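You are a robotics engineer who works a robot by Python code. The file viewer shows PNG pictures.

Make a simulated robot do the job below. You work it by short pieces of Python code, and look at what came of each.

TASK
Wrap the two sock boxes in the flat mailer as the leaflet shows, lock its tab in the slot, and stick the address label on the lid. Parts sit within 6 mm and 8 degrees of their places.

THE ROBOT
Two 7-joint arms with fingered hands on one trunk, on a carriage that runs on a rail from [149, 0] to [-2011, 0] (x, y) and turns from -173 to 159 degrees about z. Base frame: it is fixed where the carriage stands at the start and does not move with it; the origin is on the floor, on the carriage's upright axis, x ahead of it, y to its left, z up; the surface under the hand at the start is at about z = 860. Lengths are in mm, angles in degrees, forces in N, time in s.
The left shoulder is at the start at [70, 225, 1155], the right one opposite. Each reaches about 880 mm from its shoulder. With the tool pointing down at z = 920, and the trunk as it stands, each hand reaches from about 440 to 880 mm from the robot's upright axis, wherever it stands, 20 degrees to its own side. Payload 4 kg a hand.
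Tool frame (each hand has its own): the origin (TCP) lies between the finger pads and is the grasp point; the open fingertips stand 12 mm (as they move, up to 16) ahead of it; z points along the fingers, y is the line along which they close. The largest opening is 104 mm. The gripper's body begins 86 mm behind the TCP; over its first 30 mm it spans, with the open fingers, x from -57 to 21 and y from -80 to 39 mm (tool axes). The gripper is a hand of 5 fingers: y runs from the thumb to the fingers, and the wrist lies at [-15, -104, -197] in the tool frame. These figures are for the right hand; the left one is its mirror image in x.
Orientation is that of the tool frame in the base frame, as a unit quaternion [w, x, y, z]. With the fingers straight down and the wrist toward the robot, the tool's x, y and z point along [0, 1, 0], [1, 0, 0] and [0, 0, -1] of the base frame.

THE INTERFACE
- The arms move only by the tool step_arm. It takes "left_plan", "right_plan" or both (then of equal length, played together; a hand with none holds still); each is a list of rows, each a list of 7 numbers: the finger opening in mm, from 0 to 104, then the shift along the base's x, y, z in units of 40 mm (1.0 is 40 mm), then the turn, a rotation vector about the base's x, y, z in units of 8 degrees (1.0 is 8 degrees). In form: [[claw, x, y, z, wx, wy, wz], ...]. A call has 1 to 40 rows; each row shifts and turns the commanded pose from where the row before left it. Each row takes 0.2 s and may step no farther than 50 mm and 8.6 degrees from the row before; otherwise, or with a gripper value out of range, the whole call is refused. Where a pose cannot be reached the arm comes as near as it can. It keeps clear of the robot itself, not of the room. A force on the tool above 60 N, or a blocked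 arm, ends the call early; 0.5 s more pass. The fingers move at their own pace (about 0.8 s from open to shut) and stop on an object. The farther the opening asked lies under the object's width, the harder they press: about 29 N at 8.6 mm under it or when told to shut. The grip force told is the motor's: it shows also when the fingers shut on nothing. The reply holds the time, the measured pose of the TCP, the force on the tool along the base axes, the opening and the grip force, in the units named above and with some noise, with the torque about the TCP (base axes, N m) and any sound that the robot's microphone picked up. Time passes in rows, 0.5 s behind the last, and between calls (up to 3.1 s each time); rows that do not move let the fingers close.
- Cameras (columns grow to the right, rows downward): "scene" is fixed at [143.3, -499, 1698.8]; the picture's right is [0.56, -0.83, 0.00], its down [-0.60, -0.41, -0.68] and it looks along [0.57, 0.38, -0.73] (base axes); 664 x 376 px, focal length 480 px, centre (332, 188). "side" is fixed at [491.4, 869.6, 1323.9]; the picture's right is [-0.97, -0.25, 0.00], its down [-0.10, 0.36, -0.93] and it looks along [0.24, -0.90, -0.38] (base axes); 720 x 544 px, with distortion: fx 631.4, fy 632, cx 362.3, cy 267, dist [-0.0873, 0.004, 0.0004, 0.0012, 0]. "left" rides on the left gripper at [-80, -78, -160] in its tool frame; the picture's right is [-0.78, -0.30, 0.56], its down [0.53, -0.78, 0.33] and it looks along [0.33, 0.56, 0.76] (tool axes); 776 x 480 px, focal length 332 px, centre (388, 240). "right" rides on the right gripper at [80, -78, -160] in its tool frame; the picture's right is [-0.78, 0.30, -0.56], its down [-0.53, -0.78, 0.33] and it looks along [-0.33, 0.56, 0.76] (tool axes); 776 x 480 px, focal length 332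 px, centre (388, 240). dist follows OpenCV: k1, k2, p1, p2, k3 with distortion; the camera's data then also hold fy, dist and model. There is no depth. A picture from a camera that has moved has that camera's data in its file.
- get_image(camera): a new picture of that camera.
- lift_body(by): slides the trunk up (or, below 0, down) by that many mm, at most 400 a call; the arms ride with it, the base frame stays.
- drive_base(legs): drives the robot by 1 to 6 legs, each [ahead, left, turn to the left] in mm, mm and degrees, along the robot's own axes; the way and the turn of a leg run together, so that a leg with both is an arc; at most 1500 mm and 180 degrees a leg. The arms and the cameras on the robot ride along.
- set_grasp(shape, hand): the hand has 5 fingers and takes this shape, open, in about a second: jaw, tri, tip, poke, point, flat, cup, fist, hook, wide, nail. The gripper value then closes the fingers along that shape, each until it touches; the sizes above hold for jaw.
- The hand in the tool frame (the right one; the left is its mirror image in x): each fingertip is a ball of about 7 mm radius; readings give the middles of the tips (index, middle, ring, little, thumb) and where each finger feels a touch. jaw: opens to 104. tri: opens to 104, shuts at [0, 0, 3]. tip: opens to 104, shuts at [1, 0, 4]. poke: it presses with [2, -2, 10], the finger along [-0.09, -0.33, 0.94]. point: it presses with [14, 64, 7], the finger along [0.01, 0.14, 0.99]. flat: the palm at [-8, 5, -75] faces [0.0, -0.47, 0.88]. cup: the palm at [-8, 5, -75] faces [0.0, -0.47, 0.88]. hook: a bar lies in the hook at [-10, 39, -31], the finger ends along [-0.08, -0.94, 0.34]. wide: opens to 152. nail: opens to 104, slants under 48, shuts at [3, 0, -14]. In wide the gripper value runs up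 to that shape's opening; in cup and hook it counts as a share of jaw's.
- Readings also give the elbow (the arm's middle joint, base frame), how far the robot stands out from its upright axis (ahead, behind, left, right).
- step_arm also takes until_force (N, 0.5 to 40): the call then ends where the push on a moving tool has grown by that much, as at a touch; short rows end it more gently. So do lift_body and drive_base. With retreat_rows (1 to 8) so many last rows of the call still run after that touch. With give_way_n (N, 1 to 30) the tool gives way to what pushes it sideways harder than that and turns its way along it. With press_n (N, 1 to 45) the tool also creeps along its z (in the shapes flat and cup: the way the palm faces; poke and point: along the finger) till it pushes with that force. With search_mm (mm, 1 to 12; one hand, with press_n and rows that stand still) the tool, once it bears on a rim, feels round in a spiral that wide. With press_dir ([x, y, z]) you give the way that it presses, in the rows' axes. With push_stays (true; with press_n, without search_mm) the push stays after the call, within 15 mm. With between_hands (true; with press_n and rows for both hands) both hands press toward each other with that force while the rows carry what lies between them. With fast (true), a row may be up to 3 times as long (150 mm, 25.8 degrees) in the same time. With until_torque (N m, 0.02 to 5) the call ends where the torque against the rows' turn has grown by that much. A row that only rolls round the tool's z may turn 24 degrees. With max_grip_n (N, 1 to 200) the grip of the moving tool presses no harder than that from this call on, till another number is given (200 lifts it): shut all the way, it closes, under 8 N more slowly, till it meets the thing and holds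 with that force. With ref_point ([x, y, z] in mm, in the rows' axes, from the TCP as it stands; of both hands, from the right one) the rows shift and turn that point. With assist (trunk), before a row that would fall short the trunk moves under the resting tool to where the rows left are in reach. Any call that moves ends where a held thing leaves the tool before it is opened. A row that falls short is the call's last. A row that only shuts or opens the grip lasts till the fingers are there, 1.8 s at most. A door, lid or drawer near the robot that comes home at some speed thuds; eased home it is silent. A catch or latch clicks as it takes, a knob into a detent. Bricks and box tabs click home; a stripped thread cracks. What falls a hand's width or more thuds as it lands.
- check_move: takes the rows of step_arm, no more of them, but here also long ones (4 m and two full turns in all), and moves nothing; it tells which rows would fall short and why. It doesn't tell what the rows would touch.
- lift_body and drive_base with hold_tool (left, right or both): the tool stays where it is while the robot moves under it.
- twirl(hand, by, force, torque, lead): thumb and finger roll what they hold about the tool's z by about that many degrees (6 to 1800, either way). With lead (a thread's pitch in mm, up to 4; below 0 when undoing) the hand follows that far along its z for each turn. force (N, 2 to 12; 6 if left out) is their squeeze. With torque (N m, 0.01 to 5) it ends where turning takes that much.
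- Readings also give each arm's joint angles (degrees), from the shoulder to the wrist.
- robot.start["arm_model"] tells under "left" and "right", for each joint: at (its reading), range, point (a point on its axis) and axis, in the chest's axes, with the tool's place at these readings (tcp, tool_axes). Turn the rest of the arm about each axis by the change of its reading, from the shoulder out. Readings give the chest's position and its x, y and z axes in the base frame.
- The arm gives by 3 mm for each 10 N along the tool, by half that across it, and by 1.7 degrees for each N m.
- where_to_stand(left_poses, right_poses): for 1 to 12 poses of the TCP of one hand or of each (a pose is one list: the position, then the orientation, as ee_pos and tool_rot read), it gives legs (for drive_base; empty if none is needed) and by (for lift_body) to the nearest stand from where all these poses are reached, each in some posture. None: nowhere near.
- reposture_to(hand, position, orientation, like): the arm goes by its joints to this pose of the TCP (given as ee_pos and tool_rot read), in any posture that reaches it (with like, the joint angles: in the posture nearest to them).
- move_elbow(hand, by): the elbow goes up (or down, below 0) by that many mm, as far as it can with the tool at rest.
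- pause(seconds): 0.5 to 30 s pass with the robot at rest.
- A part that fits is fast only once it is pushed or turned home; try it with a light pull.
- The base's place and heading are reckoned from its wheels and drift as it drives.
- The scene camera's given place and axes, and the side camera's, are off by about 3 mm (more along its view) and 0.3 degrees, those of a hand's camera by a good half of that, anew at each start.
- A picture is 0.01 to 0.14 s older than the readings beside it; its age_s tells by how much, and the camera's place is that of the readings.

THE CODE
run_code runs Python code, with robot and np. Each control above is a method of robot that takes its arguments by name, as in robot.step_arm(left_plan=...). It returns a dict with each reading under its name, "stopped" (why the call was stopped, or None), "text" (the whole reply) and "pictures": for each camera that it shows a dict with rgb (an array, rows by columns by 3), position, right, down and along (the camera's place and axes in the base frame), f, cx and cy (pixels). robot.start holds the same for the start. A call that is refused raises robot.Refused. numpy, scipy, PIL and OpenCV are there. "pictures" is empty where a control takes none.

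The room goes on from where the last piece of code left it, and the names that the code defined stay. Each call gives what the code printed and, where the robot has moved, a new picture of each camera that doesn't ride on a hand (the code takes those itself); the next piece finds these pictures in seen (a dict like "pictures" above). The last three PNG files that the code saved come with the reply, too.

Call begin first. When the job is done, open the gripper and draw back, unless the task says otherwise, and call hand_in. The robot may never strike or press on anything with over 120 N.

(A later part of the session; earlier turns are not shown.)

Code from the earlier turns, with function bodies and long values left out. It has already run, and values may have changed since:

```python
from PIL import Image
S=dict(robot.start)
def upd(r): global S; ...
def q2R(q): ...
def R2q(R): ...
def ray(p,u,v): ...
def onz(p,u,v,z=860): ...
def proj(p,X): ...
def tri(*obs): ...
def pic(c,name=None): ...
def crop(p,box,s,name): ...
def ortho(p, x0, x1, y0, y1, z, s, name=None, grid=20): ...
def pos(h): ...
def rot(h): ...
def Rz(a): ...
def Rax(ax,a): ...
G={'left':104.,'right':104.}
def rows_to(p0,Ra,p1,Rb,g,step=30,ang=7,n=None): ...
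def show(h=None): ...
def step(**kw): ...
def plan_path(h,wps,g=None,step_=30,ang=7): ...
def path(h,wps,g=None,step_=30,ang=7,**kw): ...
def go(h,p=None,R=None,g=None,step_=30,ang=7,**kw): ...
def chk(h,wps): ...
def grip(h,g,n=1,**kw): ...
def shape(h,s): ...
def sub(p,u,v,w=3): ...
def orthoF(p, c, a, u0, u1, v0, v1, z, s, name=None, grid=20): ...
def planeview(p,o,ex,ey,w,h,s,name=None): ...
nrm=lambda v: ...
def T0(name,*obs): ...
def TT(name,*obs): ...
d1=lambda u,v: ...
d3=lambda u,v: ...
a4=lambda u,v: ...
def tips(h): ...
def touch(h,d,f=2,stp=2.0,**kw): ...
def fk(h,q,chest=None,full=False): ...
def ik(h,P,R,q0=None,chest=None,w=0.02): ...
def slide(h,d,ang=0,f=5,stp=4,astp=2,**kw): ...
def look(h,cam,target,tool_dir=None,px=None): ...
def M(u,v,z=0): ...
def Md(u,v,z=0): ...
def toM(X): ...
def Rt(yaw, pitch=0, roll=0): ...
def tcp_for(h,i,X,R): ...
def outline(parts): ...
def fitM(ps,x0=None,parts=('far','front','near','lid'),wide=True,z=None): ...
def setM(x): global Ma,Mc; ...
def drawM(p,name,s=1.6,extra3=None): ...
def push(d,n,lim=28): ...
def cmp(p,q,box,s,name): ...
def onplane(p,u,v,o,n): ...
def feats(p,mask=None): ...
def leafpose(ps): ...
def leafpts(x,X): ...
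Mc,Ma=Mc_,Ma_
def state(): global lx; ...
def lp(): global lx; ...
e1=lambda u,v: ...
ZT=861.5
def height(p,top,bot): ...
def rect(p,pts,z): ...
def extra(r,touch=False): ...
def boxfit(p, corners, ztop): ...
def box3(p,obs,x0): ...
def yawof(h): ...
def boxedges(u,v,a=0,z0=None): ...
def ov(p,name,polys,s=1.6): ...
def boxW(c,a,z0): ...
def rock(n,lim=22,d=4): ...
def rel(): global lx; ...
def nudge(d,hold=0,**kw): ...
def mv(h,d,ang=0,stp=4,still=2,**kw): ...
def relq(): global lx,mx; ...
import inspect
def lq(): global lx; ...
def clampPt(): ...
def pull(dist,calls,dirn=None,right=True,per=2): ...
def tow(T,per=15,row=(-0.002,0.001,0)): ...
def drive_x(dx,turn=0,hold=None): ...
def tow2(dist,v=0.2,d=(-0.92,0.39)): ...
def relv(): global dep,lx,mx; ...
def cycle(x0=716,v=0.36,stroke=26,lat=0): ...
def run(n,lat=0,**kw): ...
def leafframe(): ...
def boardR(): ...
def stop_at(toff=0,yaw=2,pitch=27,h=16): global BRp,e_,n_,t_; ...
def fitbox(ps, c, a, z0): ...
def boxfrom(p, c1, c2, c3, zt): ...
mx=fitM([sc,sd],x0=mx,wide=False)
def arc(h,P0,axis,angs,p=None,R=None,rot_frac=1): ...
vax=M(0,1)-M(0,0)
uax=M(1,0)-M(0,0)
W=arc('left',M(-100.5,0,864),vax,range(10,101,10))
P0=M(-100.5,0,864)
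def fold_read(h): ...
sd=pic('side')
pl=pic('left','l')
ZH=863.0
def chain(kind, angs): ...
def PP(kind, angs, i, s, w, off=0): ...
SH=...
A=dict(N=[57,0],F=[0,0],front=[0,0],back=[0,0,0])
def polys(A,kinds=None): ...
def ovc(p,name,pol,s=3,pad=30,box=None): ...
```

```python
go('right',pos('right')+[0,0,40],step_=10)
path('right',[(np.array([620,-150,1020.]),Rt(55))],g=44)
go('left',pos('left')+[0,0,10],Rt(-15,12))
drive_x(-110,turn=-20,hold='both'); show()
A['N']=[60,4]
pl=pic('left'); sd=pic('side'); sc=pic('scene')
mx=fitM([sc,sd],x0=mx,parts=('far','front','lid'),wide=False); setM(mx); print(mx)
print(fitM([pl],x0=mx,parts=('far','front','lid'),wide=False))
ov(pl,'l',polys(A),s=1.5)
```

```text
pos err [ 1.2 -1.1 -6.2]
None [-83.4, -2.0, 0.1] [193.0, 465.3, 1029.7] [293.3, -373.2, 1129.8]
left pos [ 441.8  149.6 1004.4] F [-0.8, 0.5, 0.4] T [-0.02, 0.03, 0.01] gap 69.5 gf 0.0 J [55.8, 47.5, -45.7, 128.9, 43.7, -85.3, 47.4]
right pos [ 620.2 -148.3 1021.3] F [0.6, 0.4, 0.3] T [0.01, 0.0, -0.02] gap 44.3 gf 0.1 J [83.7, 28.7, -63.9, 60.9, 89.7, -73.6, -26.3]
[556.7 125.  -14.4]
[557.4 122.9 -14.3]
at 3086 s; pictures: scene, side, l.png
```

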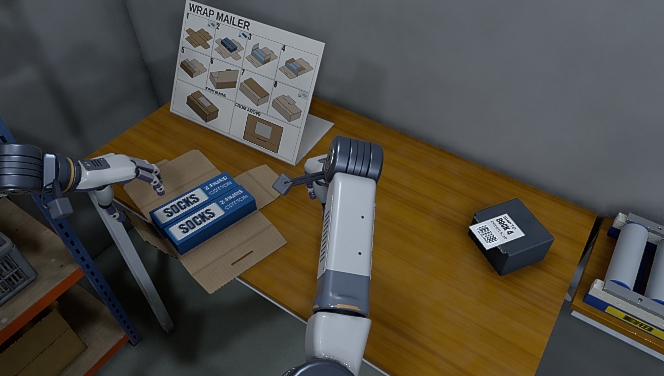

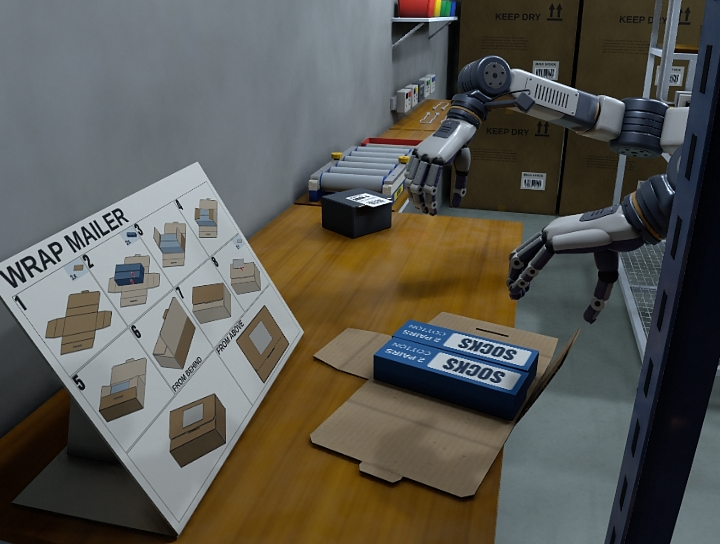

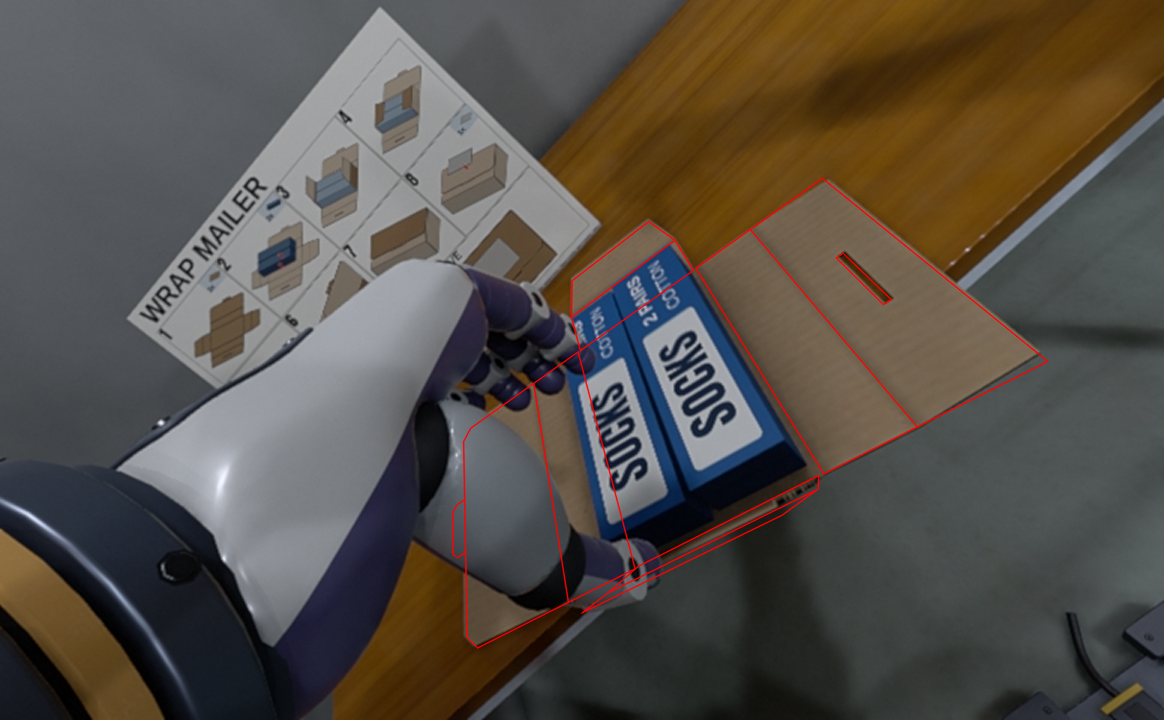

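```python
Rn=Rt(Ma,18); gp=PP('N',A['N'],1,27,-5)
path('left',[(gp-Rn[:,2]*50,Rn)],g=40); print(S['left_elbow'],S['stands out'])
go('left',gp,Rn,step_=10); grip('left',0,2,max_grip_n=25); show('left')
def carry(h,c,a,stp=5,ang=1.5):
    # move the mailer from (Mc,Ma) to (c,a) with the hand h fixed to it
    p=pos(h); R=rot(h); c0=np.r_[Mc[:2],0]; c1=np.r_[c[:2],0]; n=int(max(np.linalg.norm(c1-c0)/25,abs(a-Ma)/5,1))
    W=[]
    for s in np.linspace(0,1,n+1)[1:]:
        Q=Rz((a-Ma)*s); W.append((c0+(c1-c0)*s+Q@(p-c0),Q@R))
    return path(h,W,step_=stp,ang=ang)
carry('left',np.array([536,40.]),0); show('left'); print(S['left_elbow'],S['stands out'])
sd=pic('side'); sc=pic('scene')
mx=fitM([sc,sd],x0=[536,40,0],parts=('far','front','lid'),wide=True); setM(mx); print(mx)
ovc(sd,'d',polys(A),s=3)
```

```text
[143.3, 494.6, 1018.3] [774.0, 2147.0, 569.0, 450.0]
left pos [422.  154.7 928.5] F [0.4, -0.7, -1.0] T [0.05, -0.06, -0.08] gap 0.1 gf 25.0 J [39.7, 52.9, -48.7, 134.6, 24.6, -72.5, 53.1]
left pos [398.8  36.9 930. ] F [-0.6, 1.5, 1.2] T [-0.01, -0.09, 0.1] gap 0.1 gf 24.7 J [45.9, 21.8, -63.1, 130.5, 1.5, -107.3, 65.6]
[227.9, 334.4, 936.8] [774.0, 2147.0, 408.0, 450.0]
[529.2  71.   12.4]
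at 3097 s; pictures: scene, side, d.png
```

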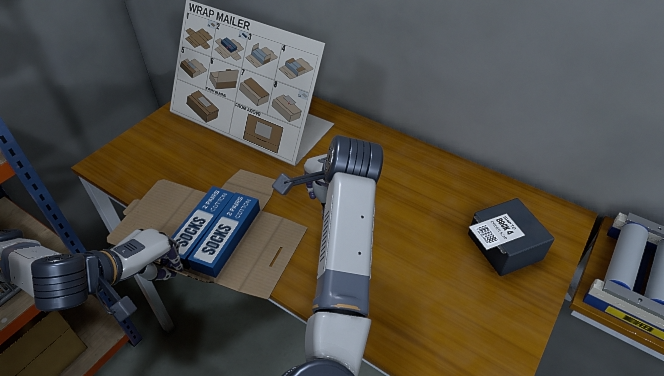

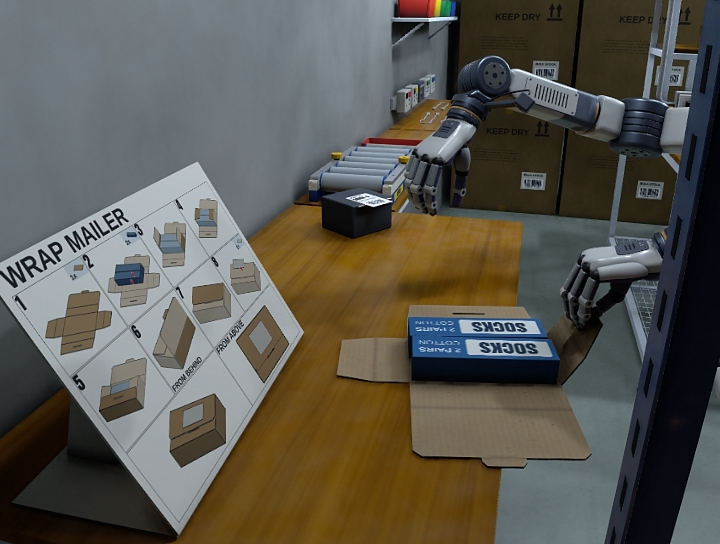

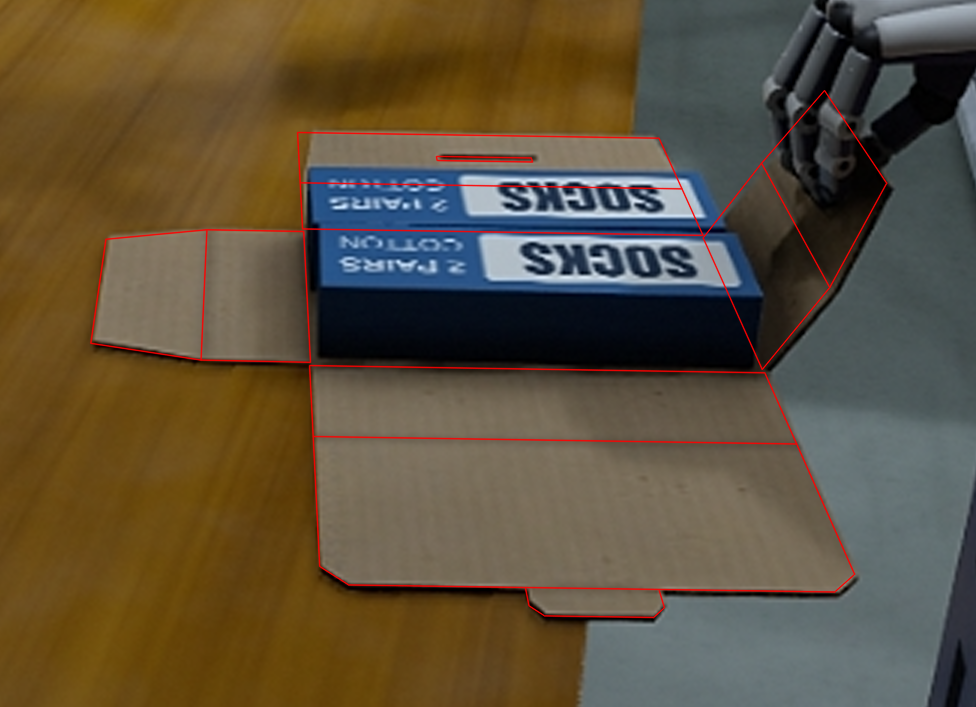

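```python
G['right']=36; shape('right','nail'); grip('right',36,4); print(S['right_fingertips'])
Rs=Rt(Ma+12,-5)
tp=tcp_for('right',0,M(200.5+17,-8,ZT+7+25),Rs)
W=[(np.array([660,0,980.]),Rt(40)),(tp+[0,0,40],Rs),(tp,Rs)]
chk('right',W)
```

```text
[[1.8, 25.1, -12.7], [-9.7, -3.9, -47.2], [-25.1, -7.7, -55.2], [-36.8, -8.2, -60.5], [1.6, -26.0, -14.8]]
right hand would fall short: row 3, 4 (row 3: the arm is stretched; short by 69.0 mm and 8.0 degrees; no clear posture reaches the last pose from here; with assist the robot looks for a place from which the rows are in reach)
right fingertips at the last pose, as now bent (base frame): [[743.0, 110.0, 894.0], [724.0, 89.0, 930.0], [728.0, 74.0, 939.0], [733.0, 63.0, 945.0], [697.0, 88.0, 900.0]]
at 3100 s; pictures: scene, side
```

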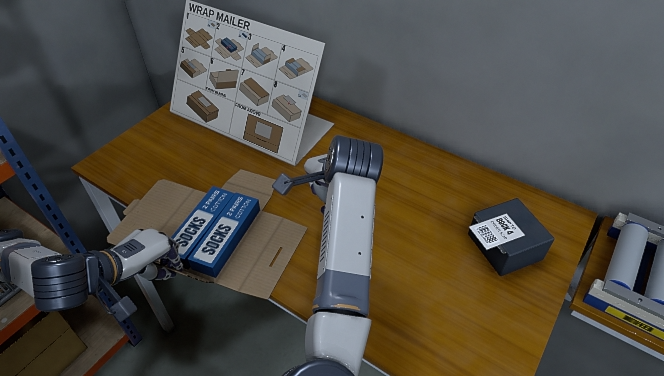

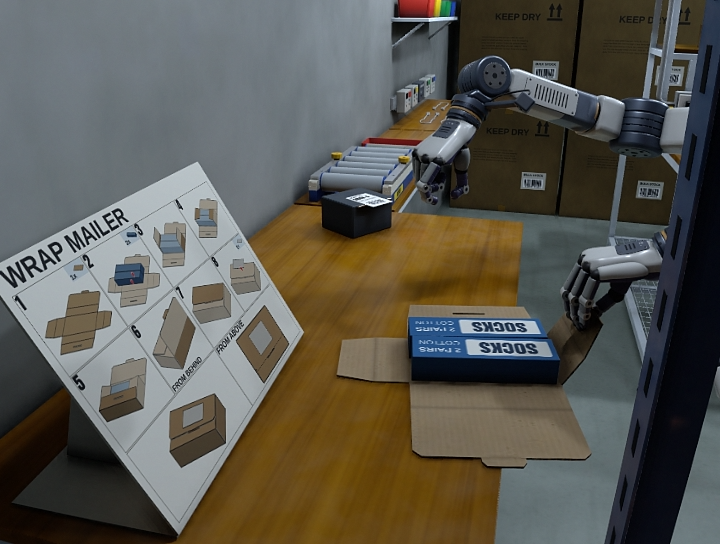

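```python
drive_x(15,turn=20,hold='both'); show()
r=robot.check_move(right_plan=plan_path('right',W,36,100,20)[:40]); print(r['text'][:200])
if 'every row' in r['text']:
    path('right',W[:2]); go('right',tp,Rs,step_=12)
    pr=pic('right'); ov(pr,'r',polys(A),s=1.6); print(fitM([pr],x0=mx,parts=('far','lid'),wide=False),mx)
```

```text
None [-70.5, 1.3, 20.0] [168.4, 327.9, 937.3] [323.6, -420.3, 1125.1]
left pos [396.   36.6 929.7] F [0.0, -0.5, 1.4] T [0.04, -0.06, 0.1] gap 0.1 gf 24.7 J [49.6, 3.7, -71.8, 118.4, 2.3, -98.3, 60.4]
right pos [ 619.5 -147.5 1021.5] F [-0.6, 0.3, -0.8] T [0.01, -0.03, 0.02] gap 35.0 gf 0.1 J [74.3, 65.7, -57.6, 87.5, 92.9, -71.6, -16.4]
every row is in reach
right fingertips at the last pose, as now bent (base frame): [[743.0, 111.0, 894.0], [724.0, 90.0, 930.0], [729.0, 75.0, 940.0], [733.0, 63.0, 945.0], [698.0, 89.0, 900.0]]
[527.9  72.6   9.1] [529.2  71.   12.4]
at 3108 s; pictures: scene, side, r.png
```

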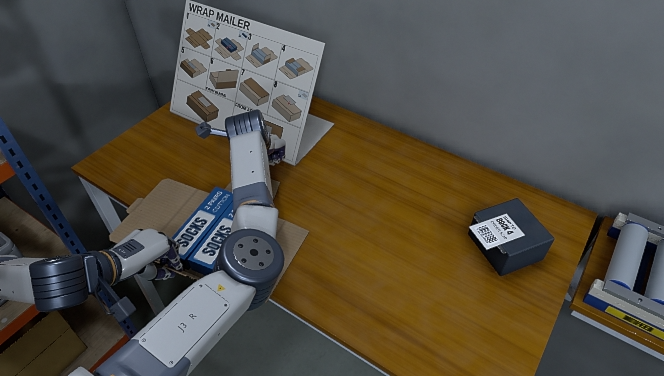

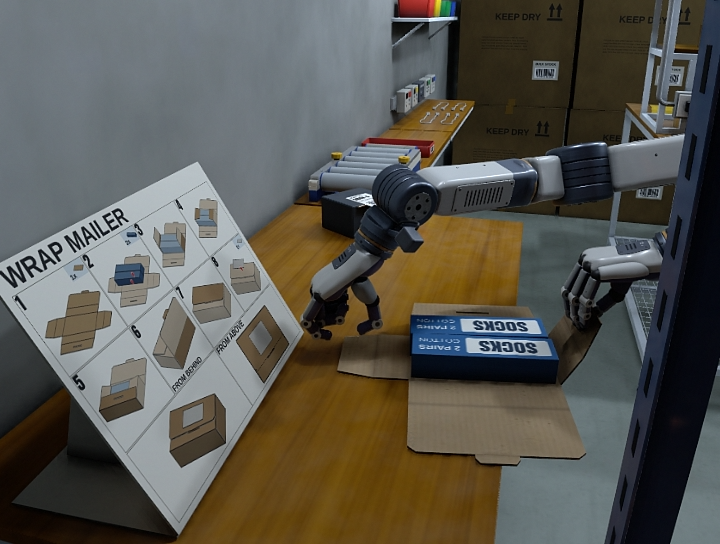

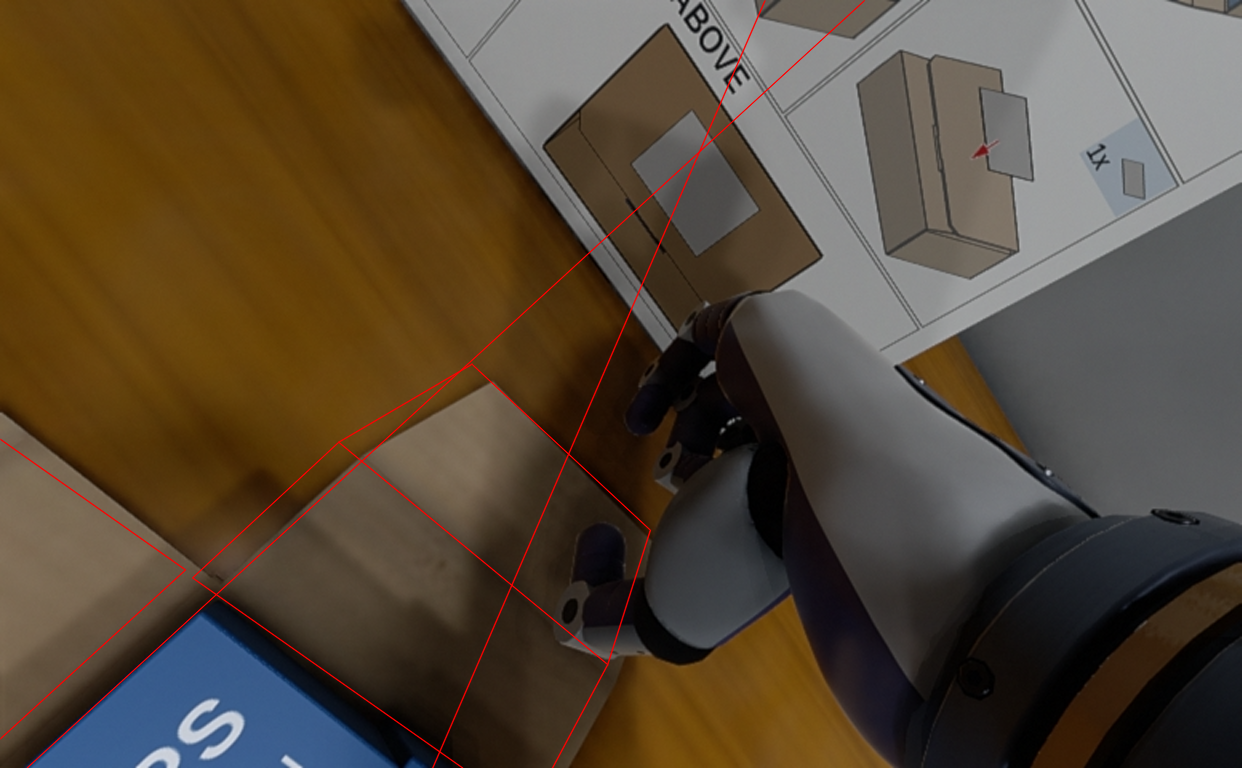

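```python
setM(np.array([528,72.5,10.0])); mx=np.array([528,72.5,10.0])
Rs=Rt(Ma+10,-1.5)
go('right',tcp_for('right',0,M(200.5+16,0,ZT+7+8),Rs),Rs,step_=8)
touch('right',[0,0,-14],f=1.5,stp=1); print(toM(tips('right')[0]),toM(tips('right')[4]),S['right_touch'])
uax=M(1,0)-M(0,0); vax=M(0,1)-M(0,0)
for i in range(4):
    slide('right',-uax*5,f=3,stp=1,press_dir=[0,0,-1]); print(toM(tips('right')[0]),S['right_touch'],S['left_wrist_force'])
    if np.linalg.norm(S['right_wrist_force'][:2])>5: break
sd=pic('side'); crop(sd,(280,280,440,410),6,'d'); pr=pic('right'); crop(pr,(230,180,480,430),3.5,'r')
```

```text
> stopped in row 12 (right hand): the force on the tool changed by as much as was asked; the commanded pose now lies on the row's line, as far along as the tool got
touch: stopped in row 12 (right hand): the force on the tool changed by as much as was asked; the commanded pose now lies on the row's line, as far along as the tool got [718.1 101.1 856.1] F [0.2, 0.9, -0.3]
[216.9   1.2 868.1] [166.7  -7.8 871.6] [[9.3, 30.2, 11.7], None, None, None, [4.3, -33.0, 11.9]]
right pos [713.6 100.4 854.3] F [2.3, 0.3, 3.0] T [-0.02, 0.1, 0.01] gap 35.2 gf 0.0 J [73.3, 21.4, -73.4, 53.0, 52.0, -58.2, 35.5]
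[212.4   1.3 866.3] [None, None, None, None, [-1.0, -25.3, -7.8]] [0.4, 1.1, 0.9]
right pos [707.9  98.7 855.7] F [0.2, 0.5, 3.0] T [-0.05, 0.05, 0.03] gap 36.5 gf 0.1 J [73.0, 22.4, -73.6, 55.5, 51.0, -59.0, 37.1]
[206.4   0.8 867.8] [None, None, None, None, [0.5, -25.1, -7.8]] [1.3, 0.6, 0.9]
right pos [703.7  97.4 855.1] F [2.4, 1.7, 3.9] T [0.0, 0.1, -0.01] gap 37.5 gf 0.1 J [72.8, 23.2, -73.7, 57.3, 50.4, -59.6, 38.2]
[203.3  -0.7 868.6] [[3.3, 23.3, -8.1], None, None, None, [-1.3, -22.9, -6.5]] [-0.4, 0.0, 0.4]
right pos [700.1  95.8 854.9] F [4.4, 1.5, 2.8] T [-0.04, 0.04, 0.01] gap 35.0 gf 2.1 J [72.5, 24.0, -73.7, 59.2, 49.9, -60.1, 39.3]
[199.   -0.2 867.8] [[4.1, 20.7, -7.5], None, None, None, [-0.5, -24.5, -8.1]] [-1.9, 0.1, 4.2]
at 3120 s; pictures: scene, side, d.png, r.png
```

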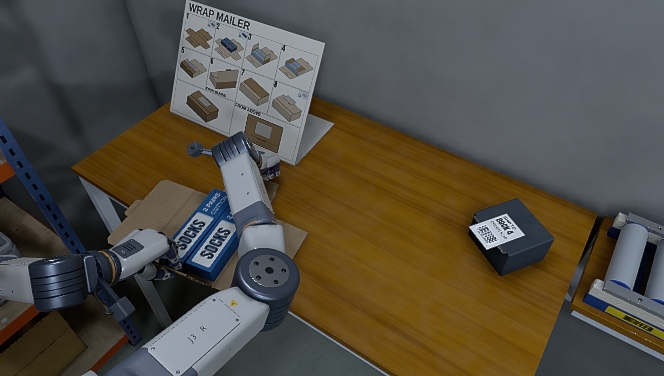

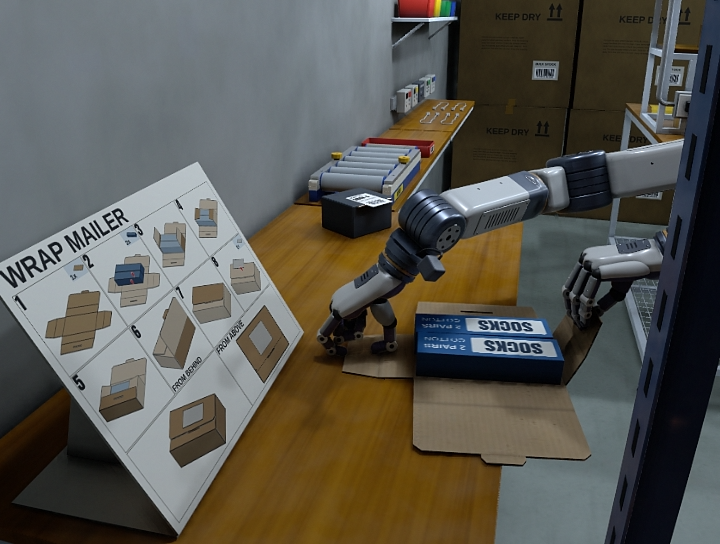

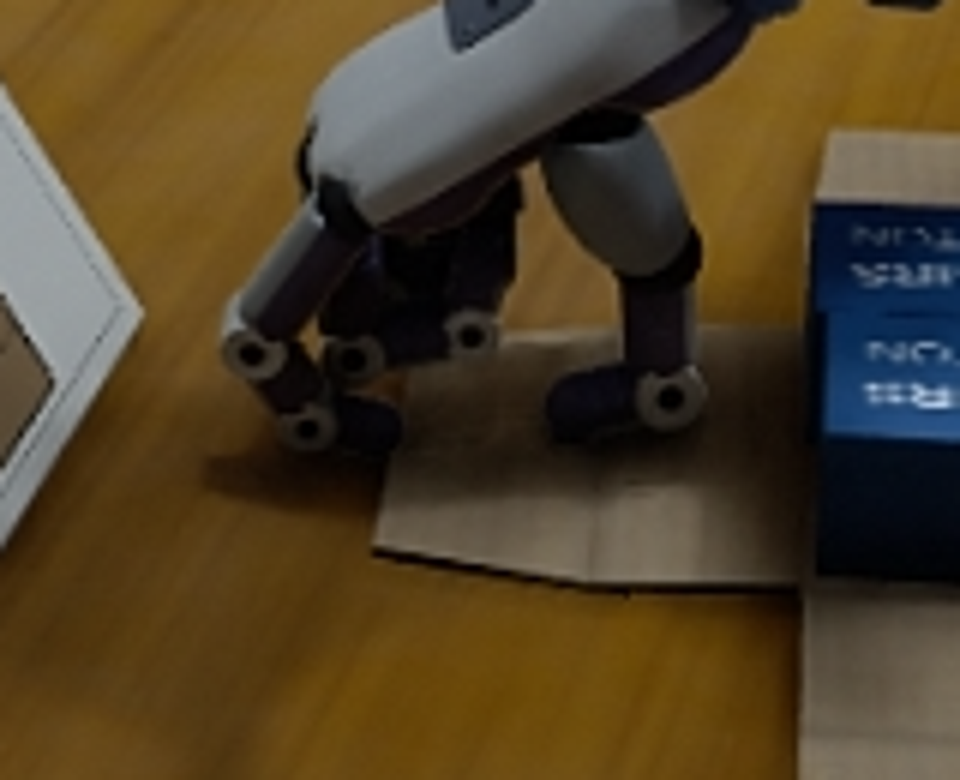

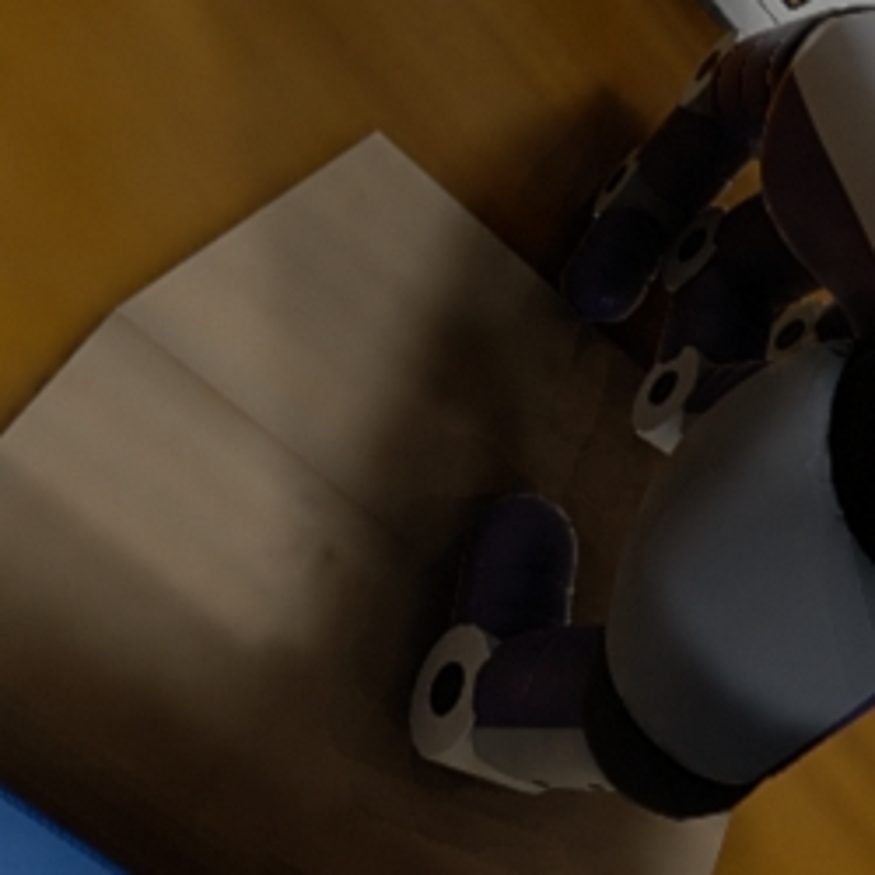

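```python
mv('right',[0,0,4],stp=1,still=2); print(S['right_touch'])
mv('right',-uax*2+[0,0,10],stp=1,still=2); print(S['right_touch'])
sd=pic('side'); crop(sd,(280,280,440,410),6,'d')
```

```text
[698.3  96.2 858.6] [2.62, 0.45, 0.38] [-0.02, 0.01, -0.03]
[[5.2, 20.8, -7.5], None, None, None, [-0.2, -27.0, -8.2]]
[694.6  95.9 867.3] [2.91, 0.16, 0.41] [0.01, 0.04, -0.01]
[[4.9, 22.0, -6.9], None, None, None, None]
at 3125 s; pictures: scene, side, d.png
```

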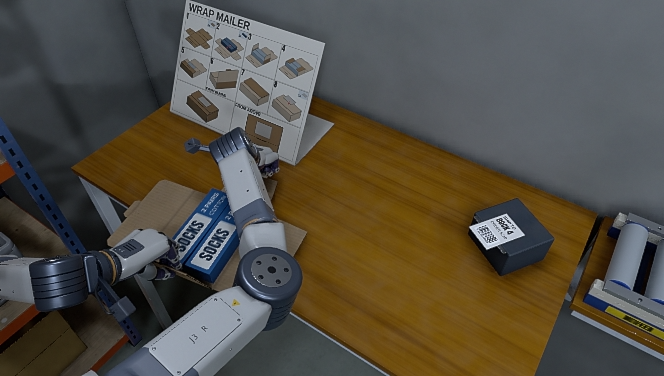

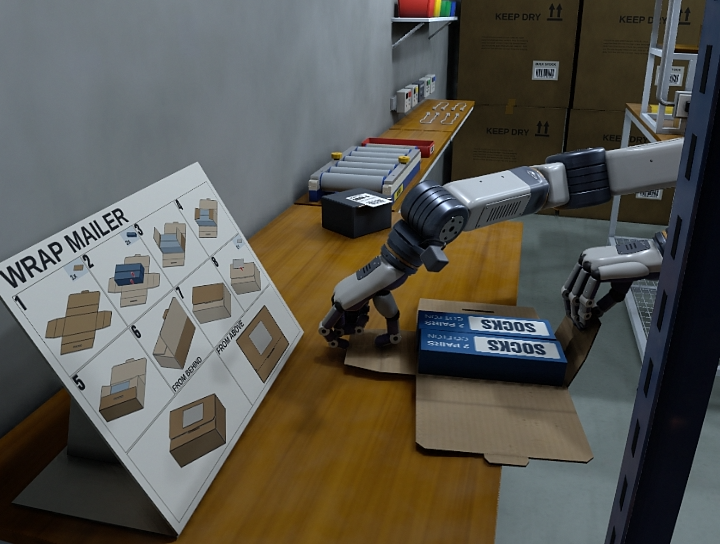

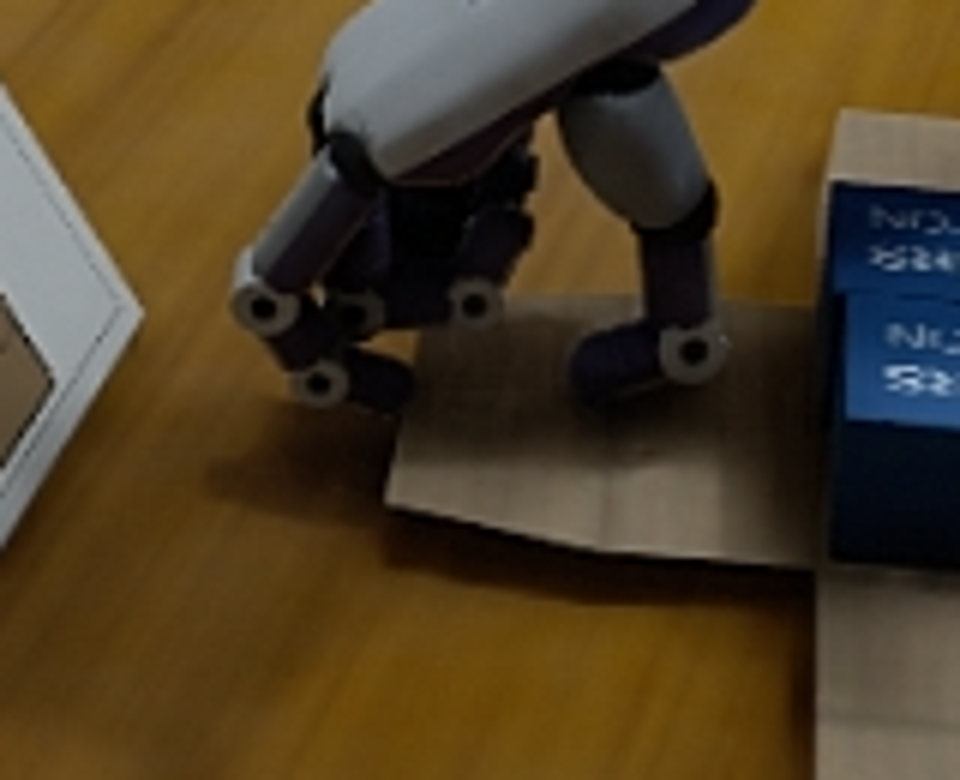

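```python
def both(dl,dr,n,still=2,**kw):
    rl=[[G['left'],*map(float,np.array(dl)/n/40),0,0,0]]*n+[[G['left'],0,0,0,0,0,0]]*still
    rr=[[G['right'],*map(float,np.array(dr)/n/40),0,0,0]]*n+[[G['right'],0,0,0,0,0,0]]*still
    return step(left_plan=rl,right_plan=rr,**kw)
Z=np.array([0,0,1.])
th0=7
for th in (17,27,37,47):
    du=99.5*(np.cos(np.radians(th))-np.cos(np.radians(th0)))-0.6; dz=99.5*(np.sin(np.radians(th))-np.sin(np.radians(th0))); th0=th
    both(uax*3,uax*(3+du)+Z*dz,8); print(th,S['right_mean force'],S['left_mean force'],S['right_touch'][0])
sd=pic('side'); crop(sd,(280,250,620,480),3,'d')
```

```text
17 [0.18, 0.2, -0.07] [-1.56, 1.51, 1.72] [4.9, 22.0, -6.9]
27 [-0.09, -0.12, 0.2] [-1.57, 1.24, 1.79] [4.9, 22.0, -6.9]
37 [-0.14, 0.5, 0.02] [-1.79, 0.9, 2.19] [4.9, 22.0, -6.9]
47 [0.17, -0.05, -0.1] [-1.52, 0.39, 2.61] [4.9, 22.0, -6.9]
at 3133 s; pictures: scene, side, d.png
```

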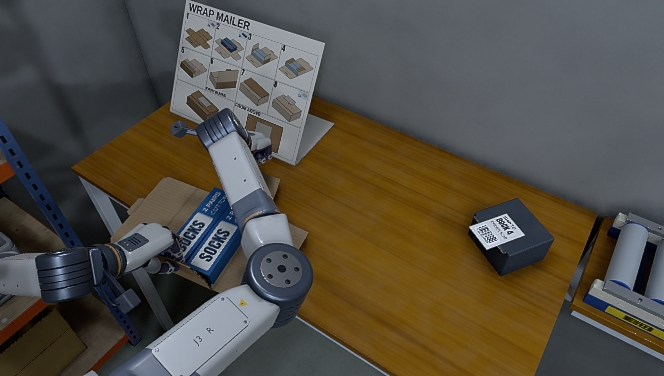

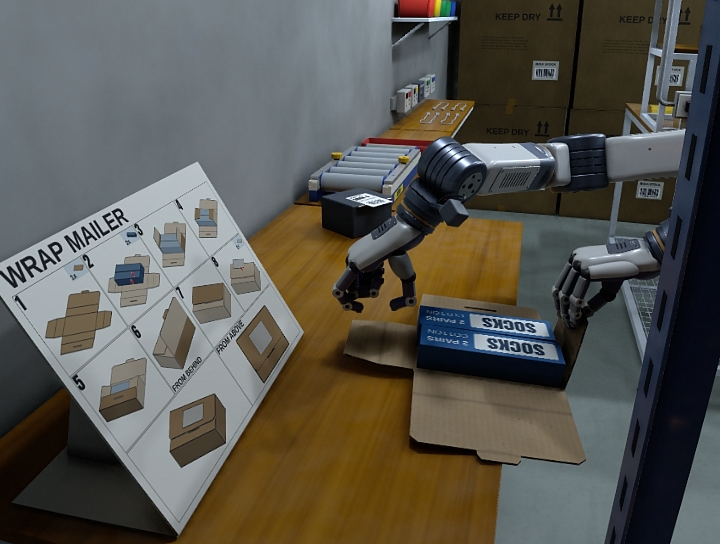

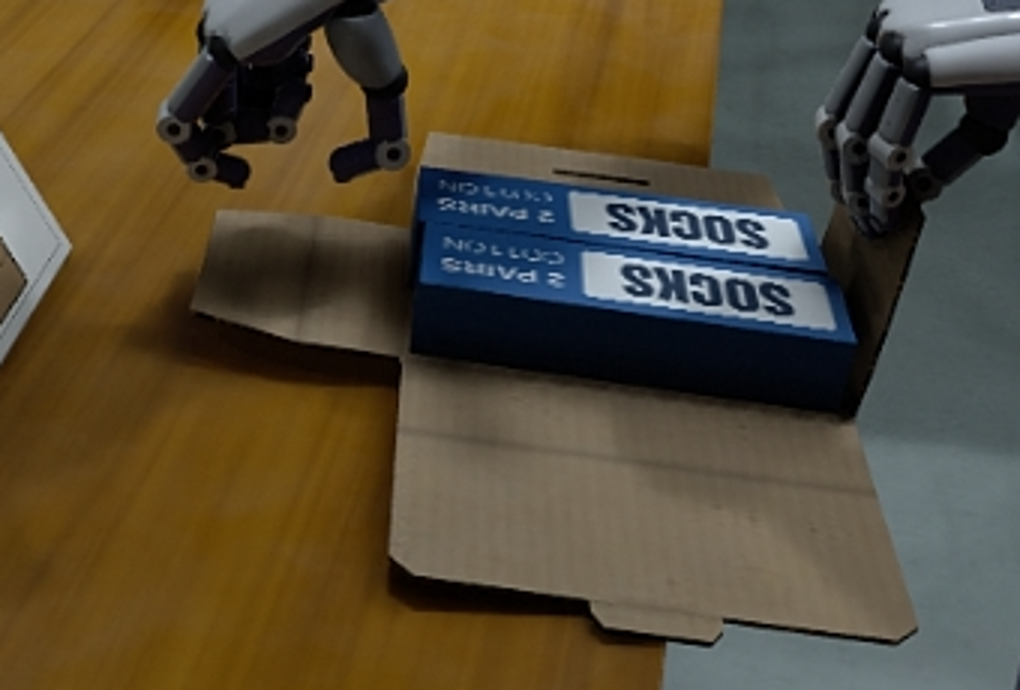

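```python
pr=pic('right'); sd=pic('side'); crop(pr,(0,100,560,480),2,'r'); crop(sd,(320,300,440,400),8,'d')
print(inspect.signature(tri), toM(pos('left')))
```

```text
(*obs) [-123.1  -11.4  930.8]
at 3133 s; pictures: r.png, d.png
```

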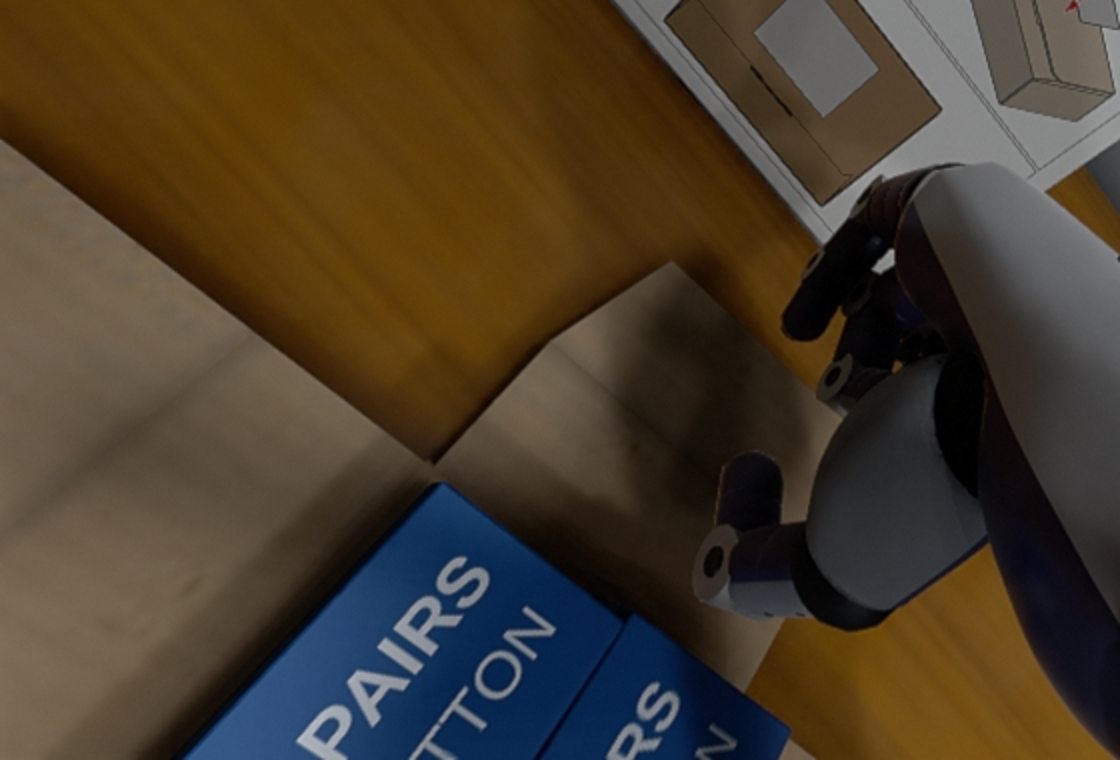

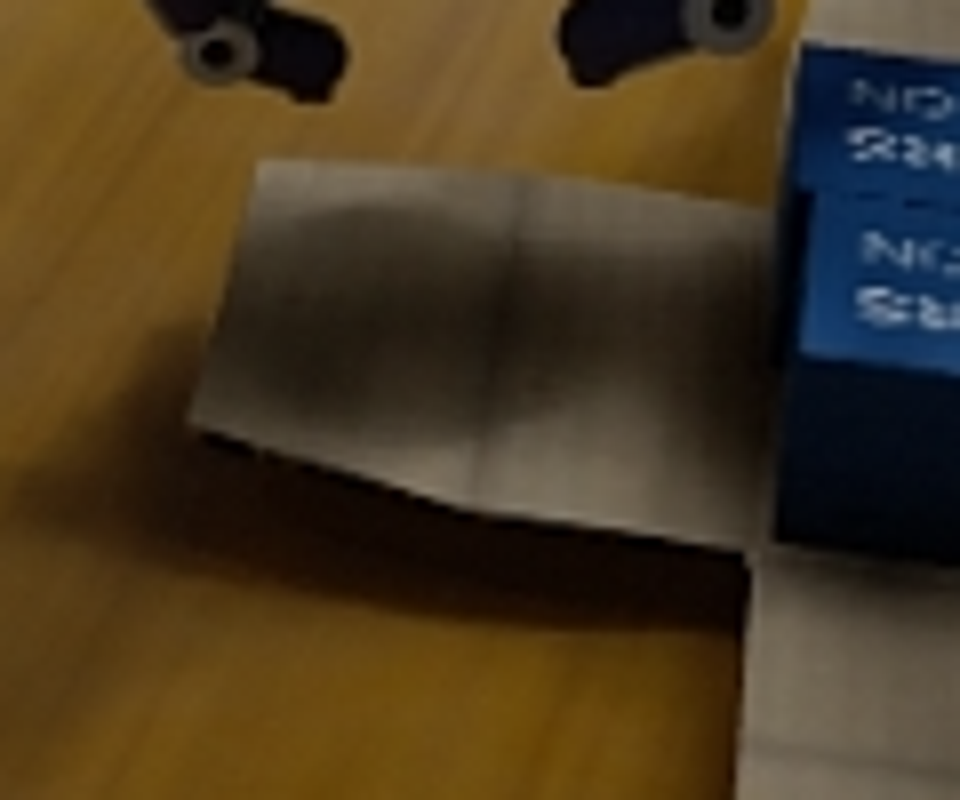

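```python
X1=tri((pr,672/2,100+261/2),(sd,320+189/8,300+421/8)); X2=tri((pr,433/2,100+463/2),(sd,320+750/8,300+552/8))
print(X1,X2)
```

```text
(array([708.7, 142.3, 889.1]), array([0.1, 0.1])) (array([611.6, 141.2, 877.6]), array([0.7, 0.7]))
at 3133 s; pictures: none, as the robot has not moved
```

```python
drive_x(65,hold='both')
mx=np.array([521.3,65.7,8.1]); setM(mx); uax=M(1,0)-M(0,0); vax=M(0,1)-M(0,0)
grip('right',30,3); print(S['right_fingertips'])
Rs=Rt(Ma+12,-24)
def tipgo(h,i,X,R,**kw): return go(h,tcp_for(h,i,X,R),R,**kw)
W=[(tcp_for('right',0,M(222,0,935),Rs),Rs),(tcp_for('right',0,M(216,0,876),Rs),Rs)]
r=robot.check_move(right_plan=plan_path('right',W,30,100,20)[:40]); print(r['text'][:200])
if 'every row' in r['text']:
    path('right',W[:1],step_=15); tipgo('right',0,M(218,0,905),Rs,step_=10)
    sd=pic('side'); crop(sd,(280,260,440,400),6,'d'); pr=pic('right'); crop(pr,(0,100,560,480),2,'r'); print(toM(tips('right')[0]),toM(tips('right')[4]))
```

```text
None [-2.2, -0.2, 20.0] [214.9, 330.9, 924.7] [464.8, -250.1, 1082.3]
[[1.8, 22.1, -14.2], [-8.5, -3.8, -47.2], [-25.4, -6.9, -54.8], [-36.6, -8.1, -61.3], [1.8, -22.7, -15.1]]
every row is in reach
right fingertips at the last pose, as now bent (base frame): [[733.0, 96.0, 875.0], [727.0, 82.0, 916.0], [733.0, 67.0, 924.0], [739.0, 57.0, 931.0], [695.0, 82.0, 894.0]]
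[219.1   0.2 904.9] [179.4  -8.1 923.9]
at 3139 s; pictures: scene, side, d.png, r.png
```

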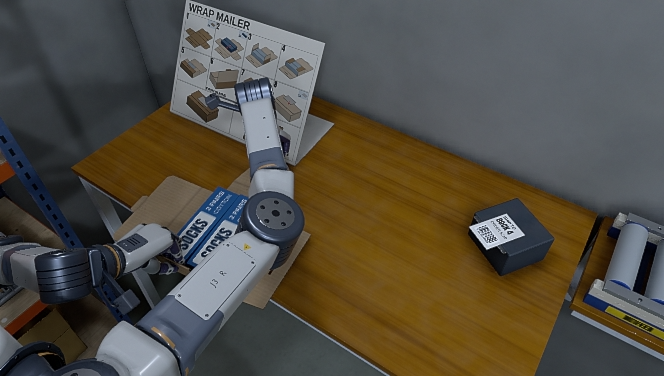

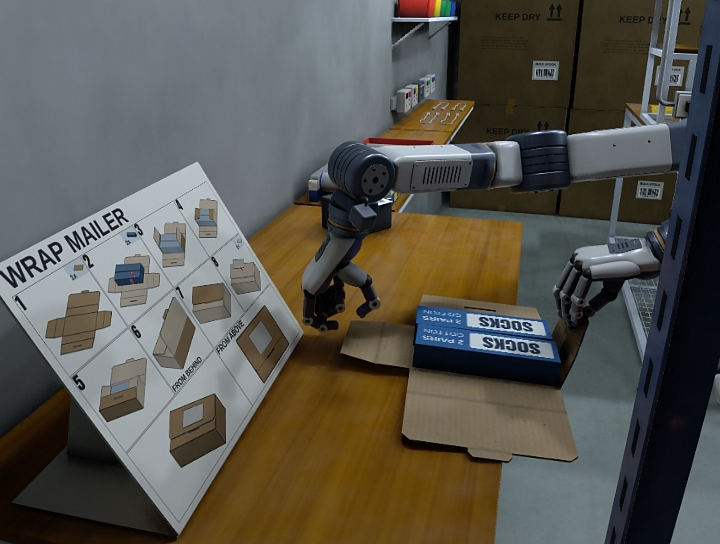

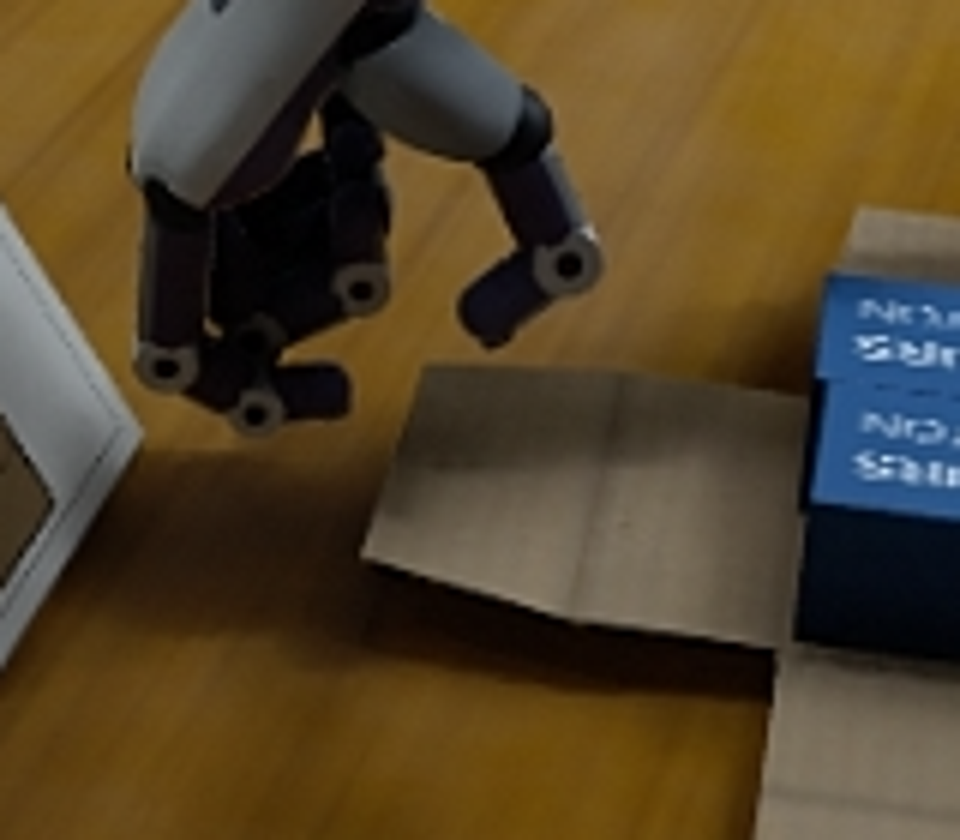

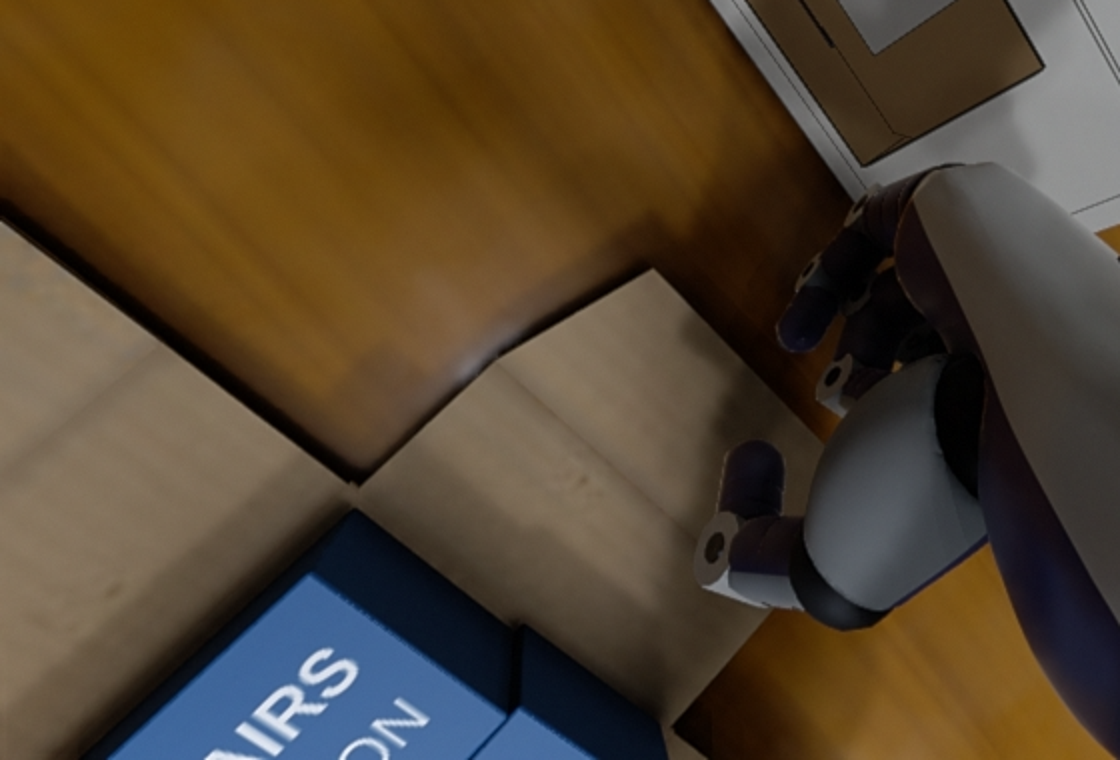

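```python
X1,e1=tri((pr,652/2,100+268/2),(sd,280+360/6,260+555/6)); X2,e2=tri((pr,357/2,100+486/2),(sd,280+777/6,260+649/6)); print(X1,e1,X2,e2)
d=X1-X2; a=np.degrees(np.arctan2(d[1],d[0]))+7.5; c=X2[:2]-(Rz(a)@np.array([100,62,0]))[:2]
mx=np.array([*c,a]); setM(mx); print(mx); uax=M(1,0)-M(0,0); vax=M(0,1)-M(0,0)
ue=toM(X1)[0]; zi=max(873.5,X1[2]-14)
tipgo('right',0,M(ue+14,0,zi),Rs,step_=6); print(S['right_wrist_force'])
touch('right',-uax*27,f=2.5,stp=2); print(toM(tips('right')[0]))
mv('right',-uax*1+Z*18,stp=2); 
sd=pic('side'); crop(sd,(280,260,440,400),6,'d'); print(S['left_wrist_force'])
```

```text
[716.1 136.2 885. ] [0.2 0.2] [618.8 136.1 874.2] [1.3 1.3]
[527.8  61.5   7.5]
[-0.1, 0.6, 0.7]
   > stopped in row 12 (right hand): the force on the tool changed by as much as was asked; the commanded pose now lies on the row's line, as far along as the tool got
touch: stopped in row 12 (right hand): the force on the tool changed by as much as was asked; the commanded pose now lies on the row's line, as far along as the tool got [694.  75. 870.] F [0.1, -0.1, -0.5]
[191.1  -0.2 873.9]
[694.3  74.5 886.9] [0.21, 0.23, -0.7] [-0.05, 0.0, -0.06]
[-0.3, 0.4, -0.9]
at 3146 s; pictures: scene, side, d.png
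```

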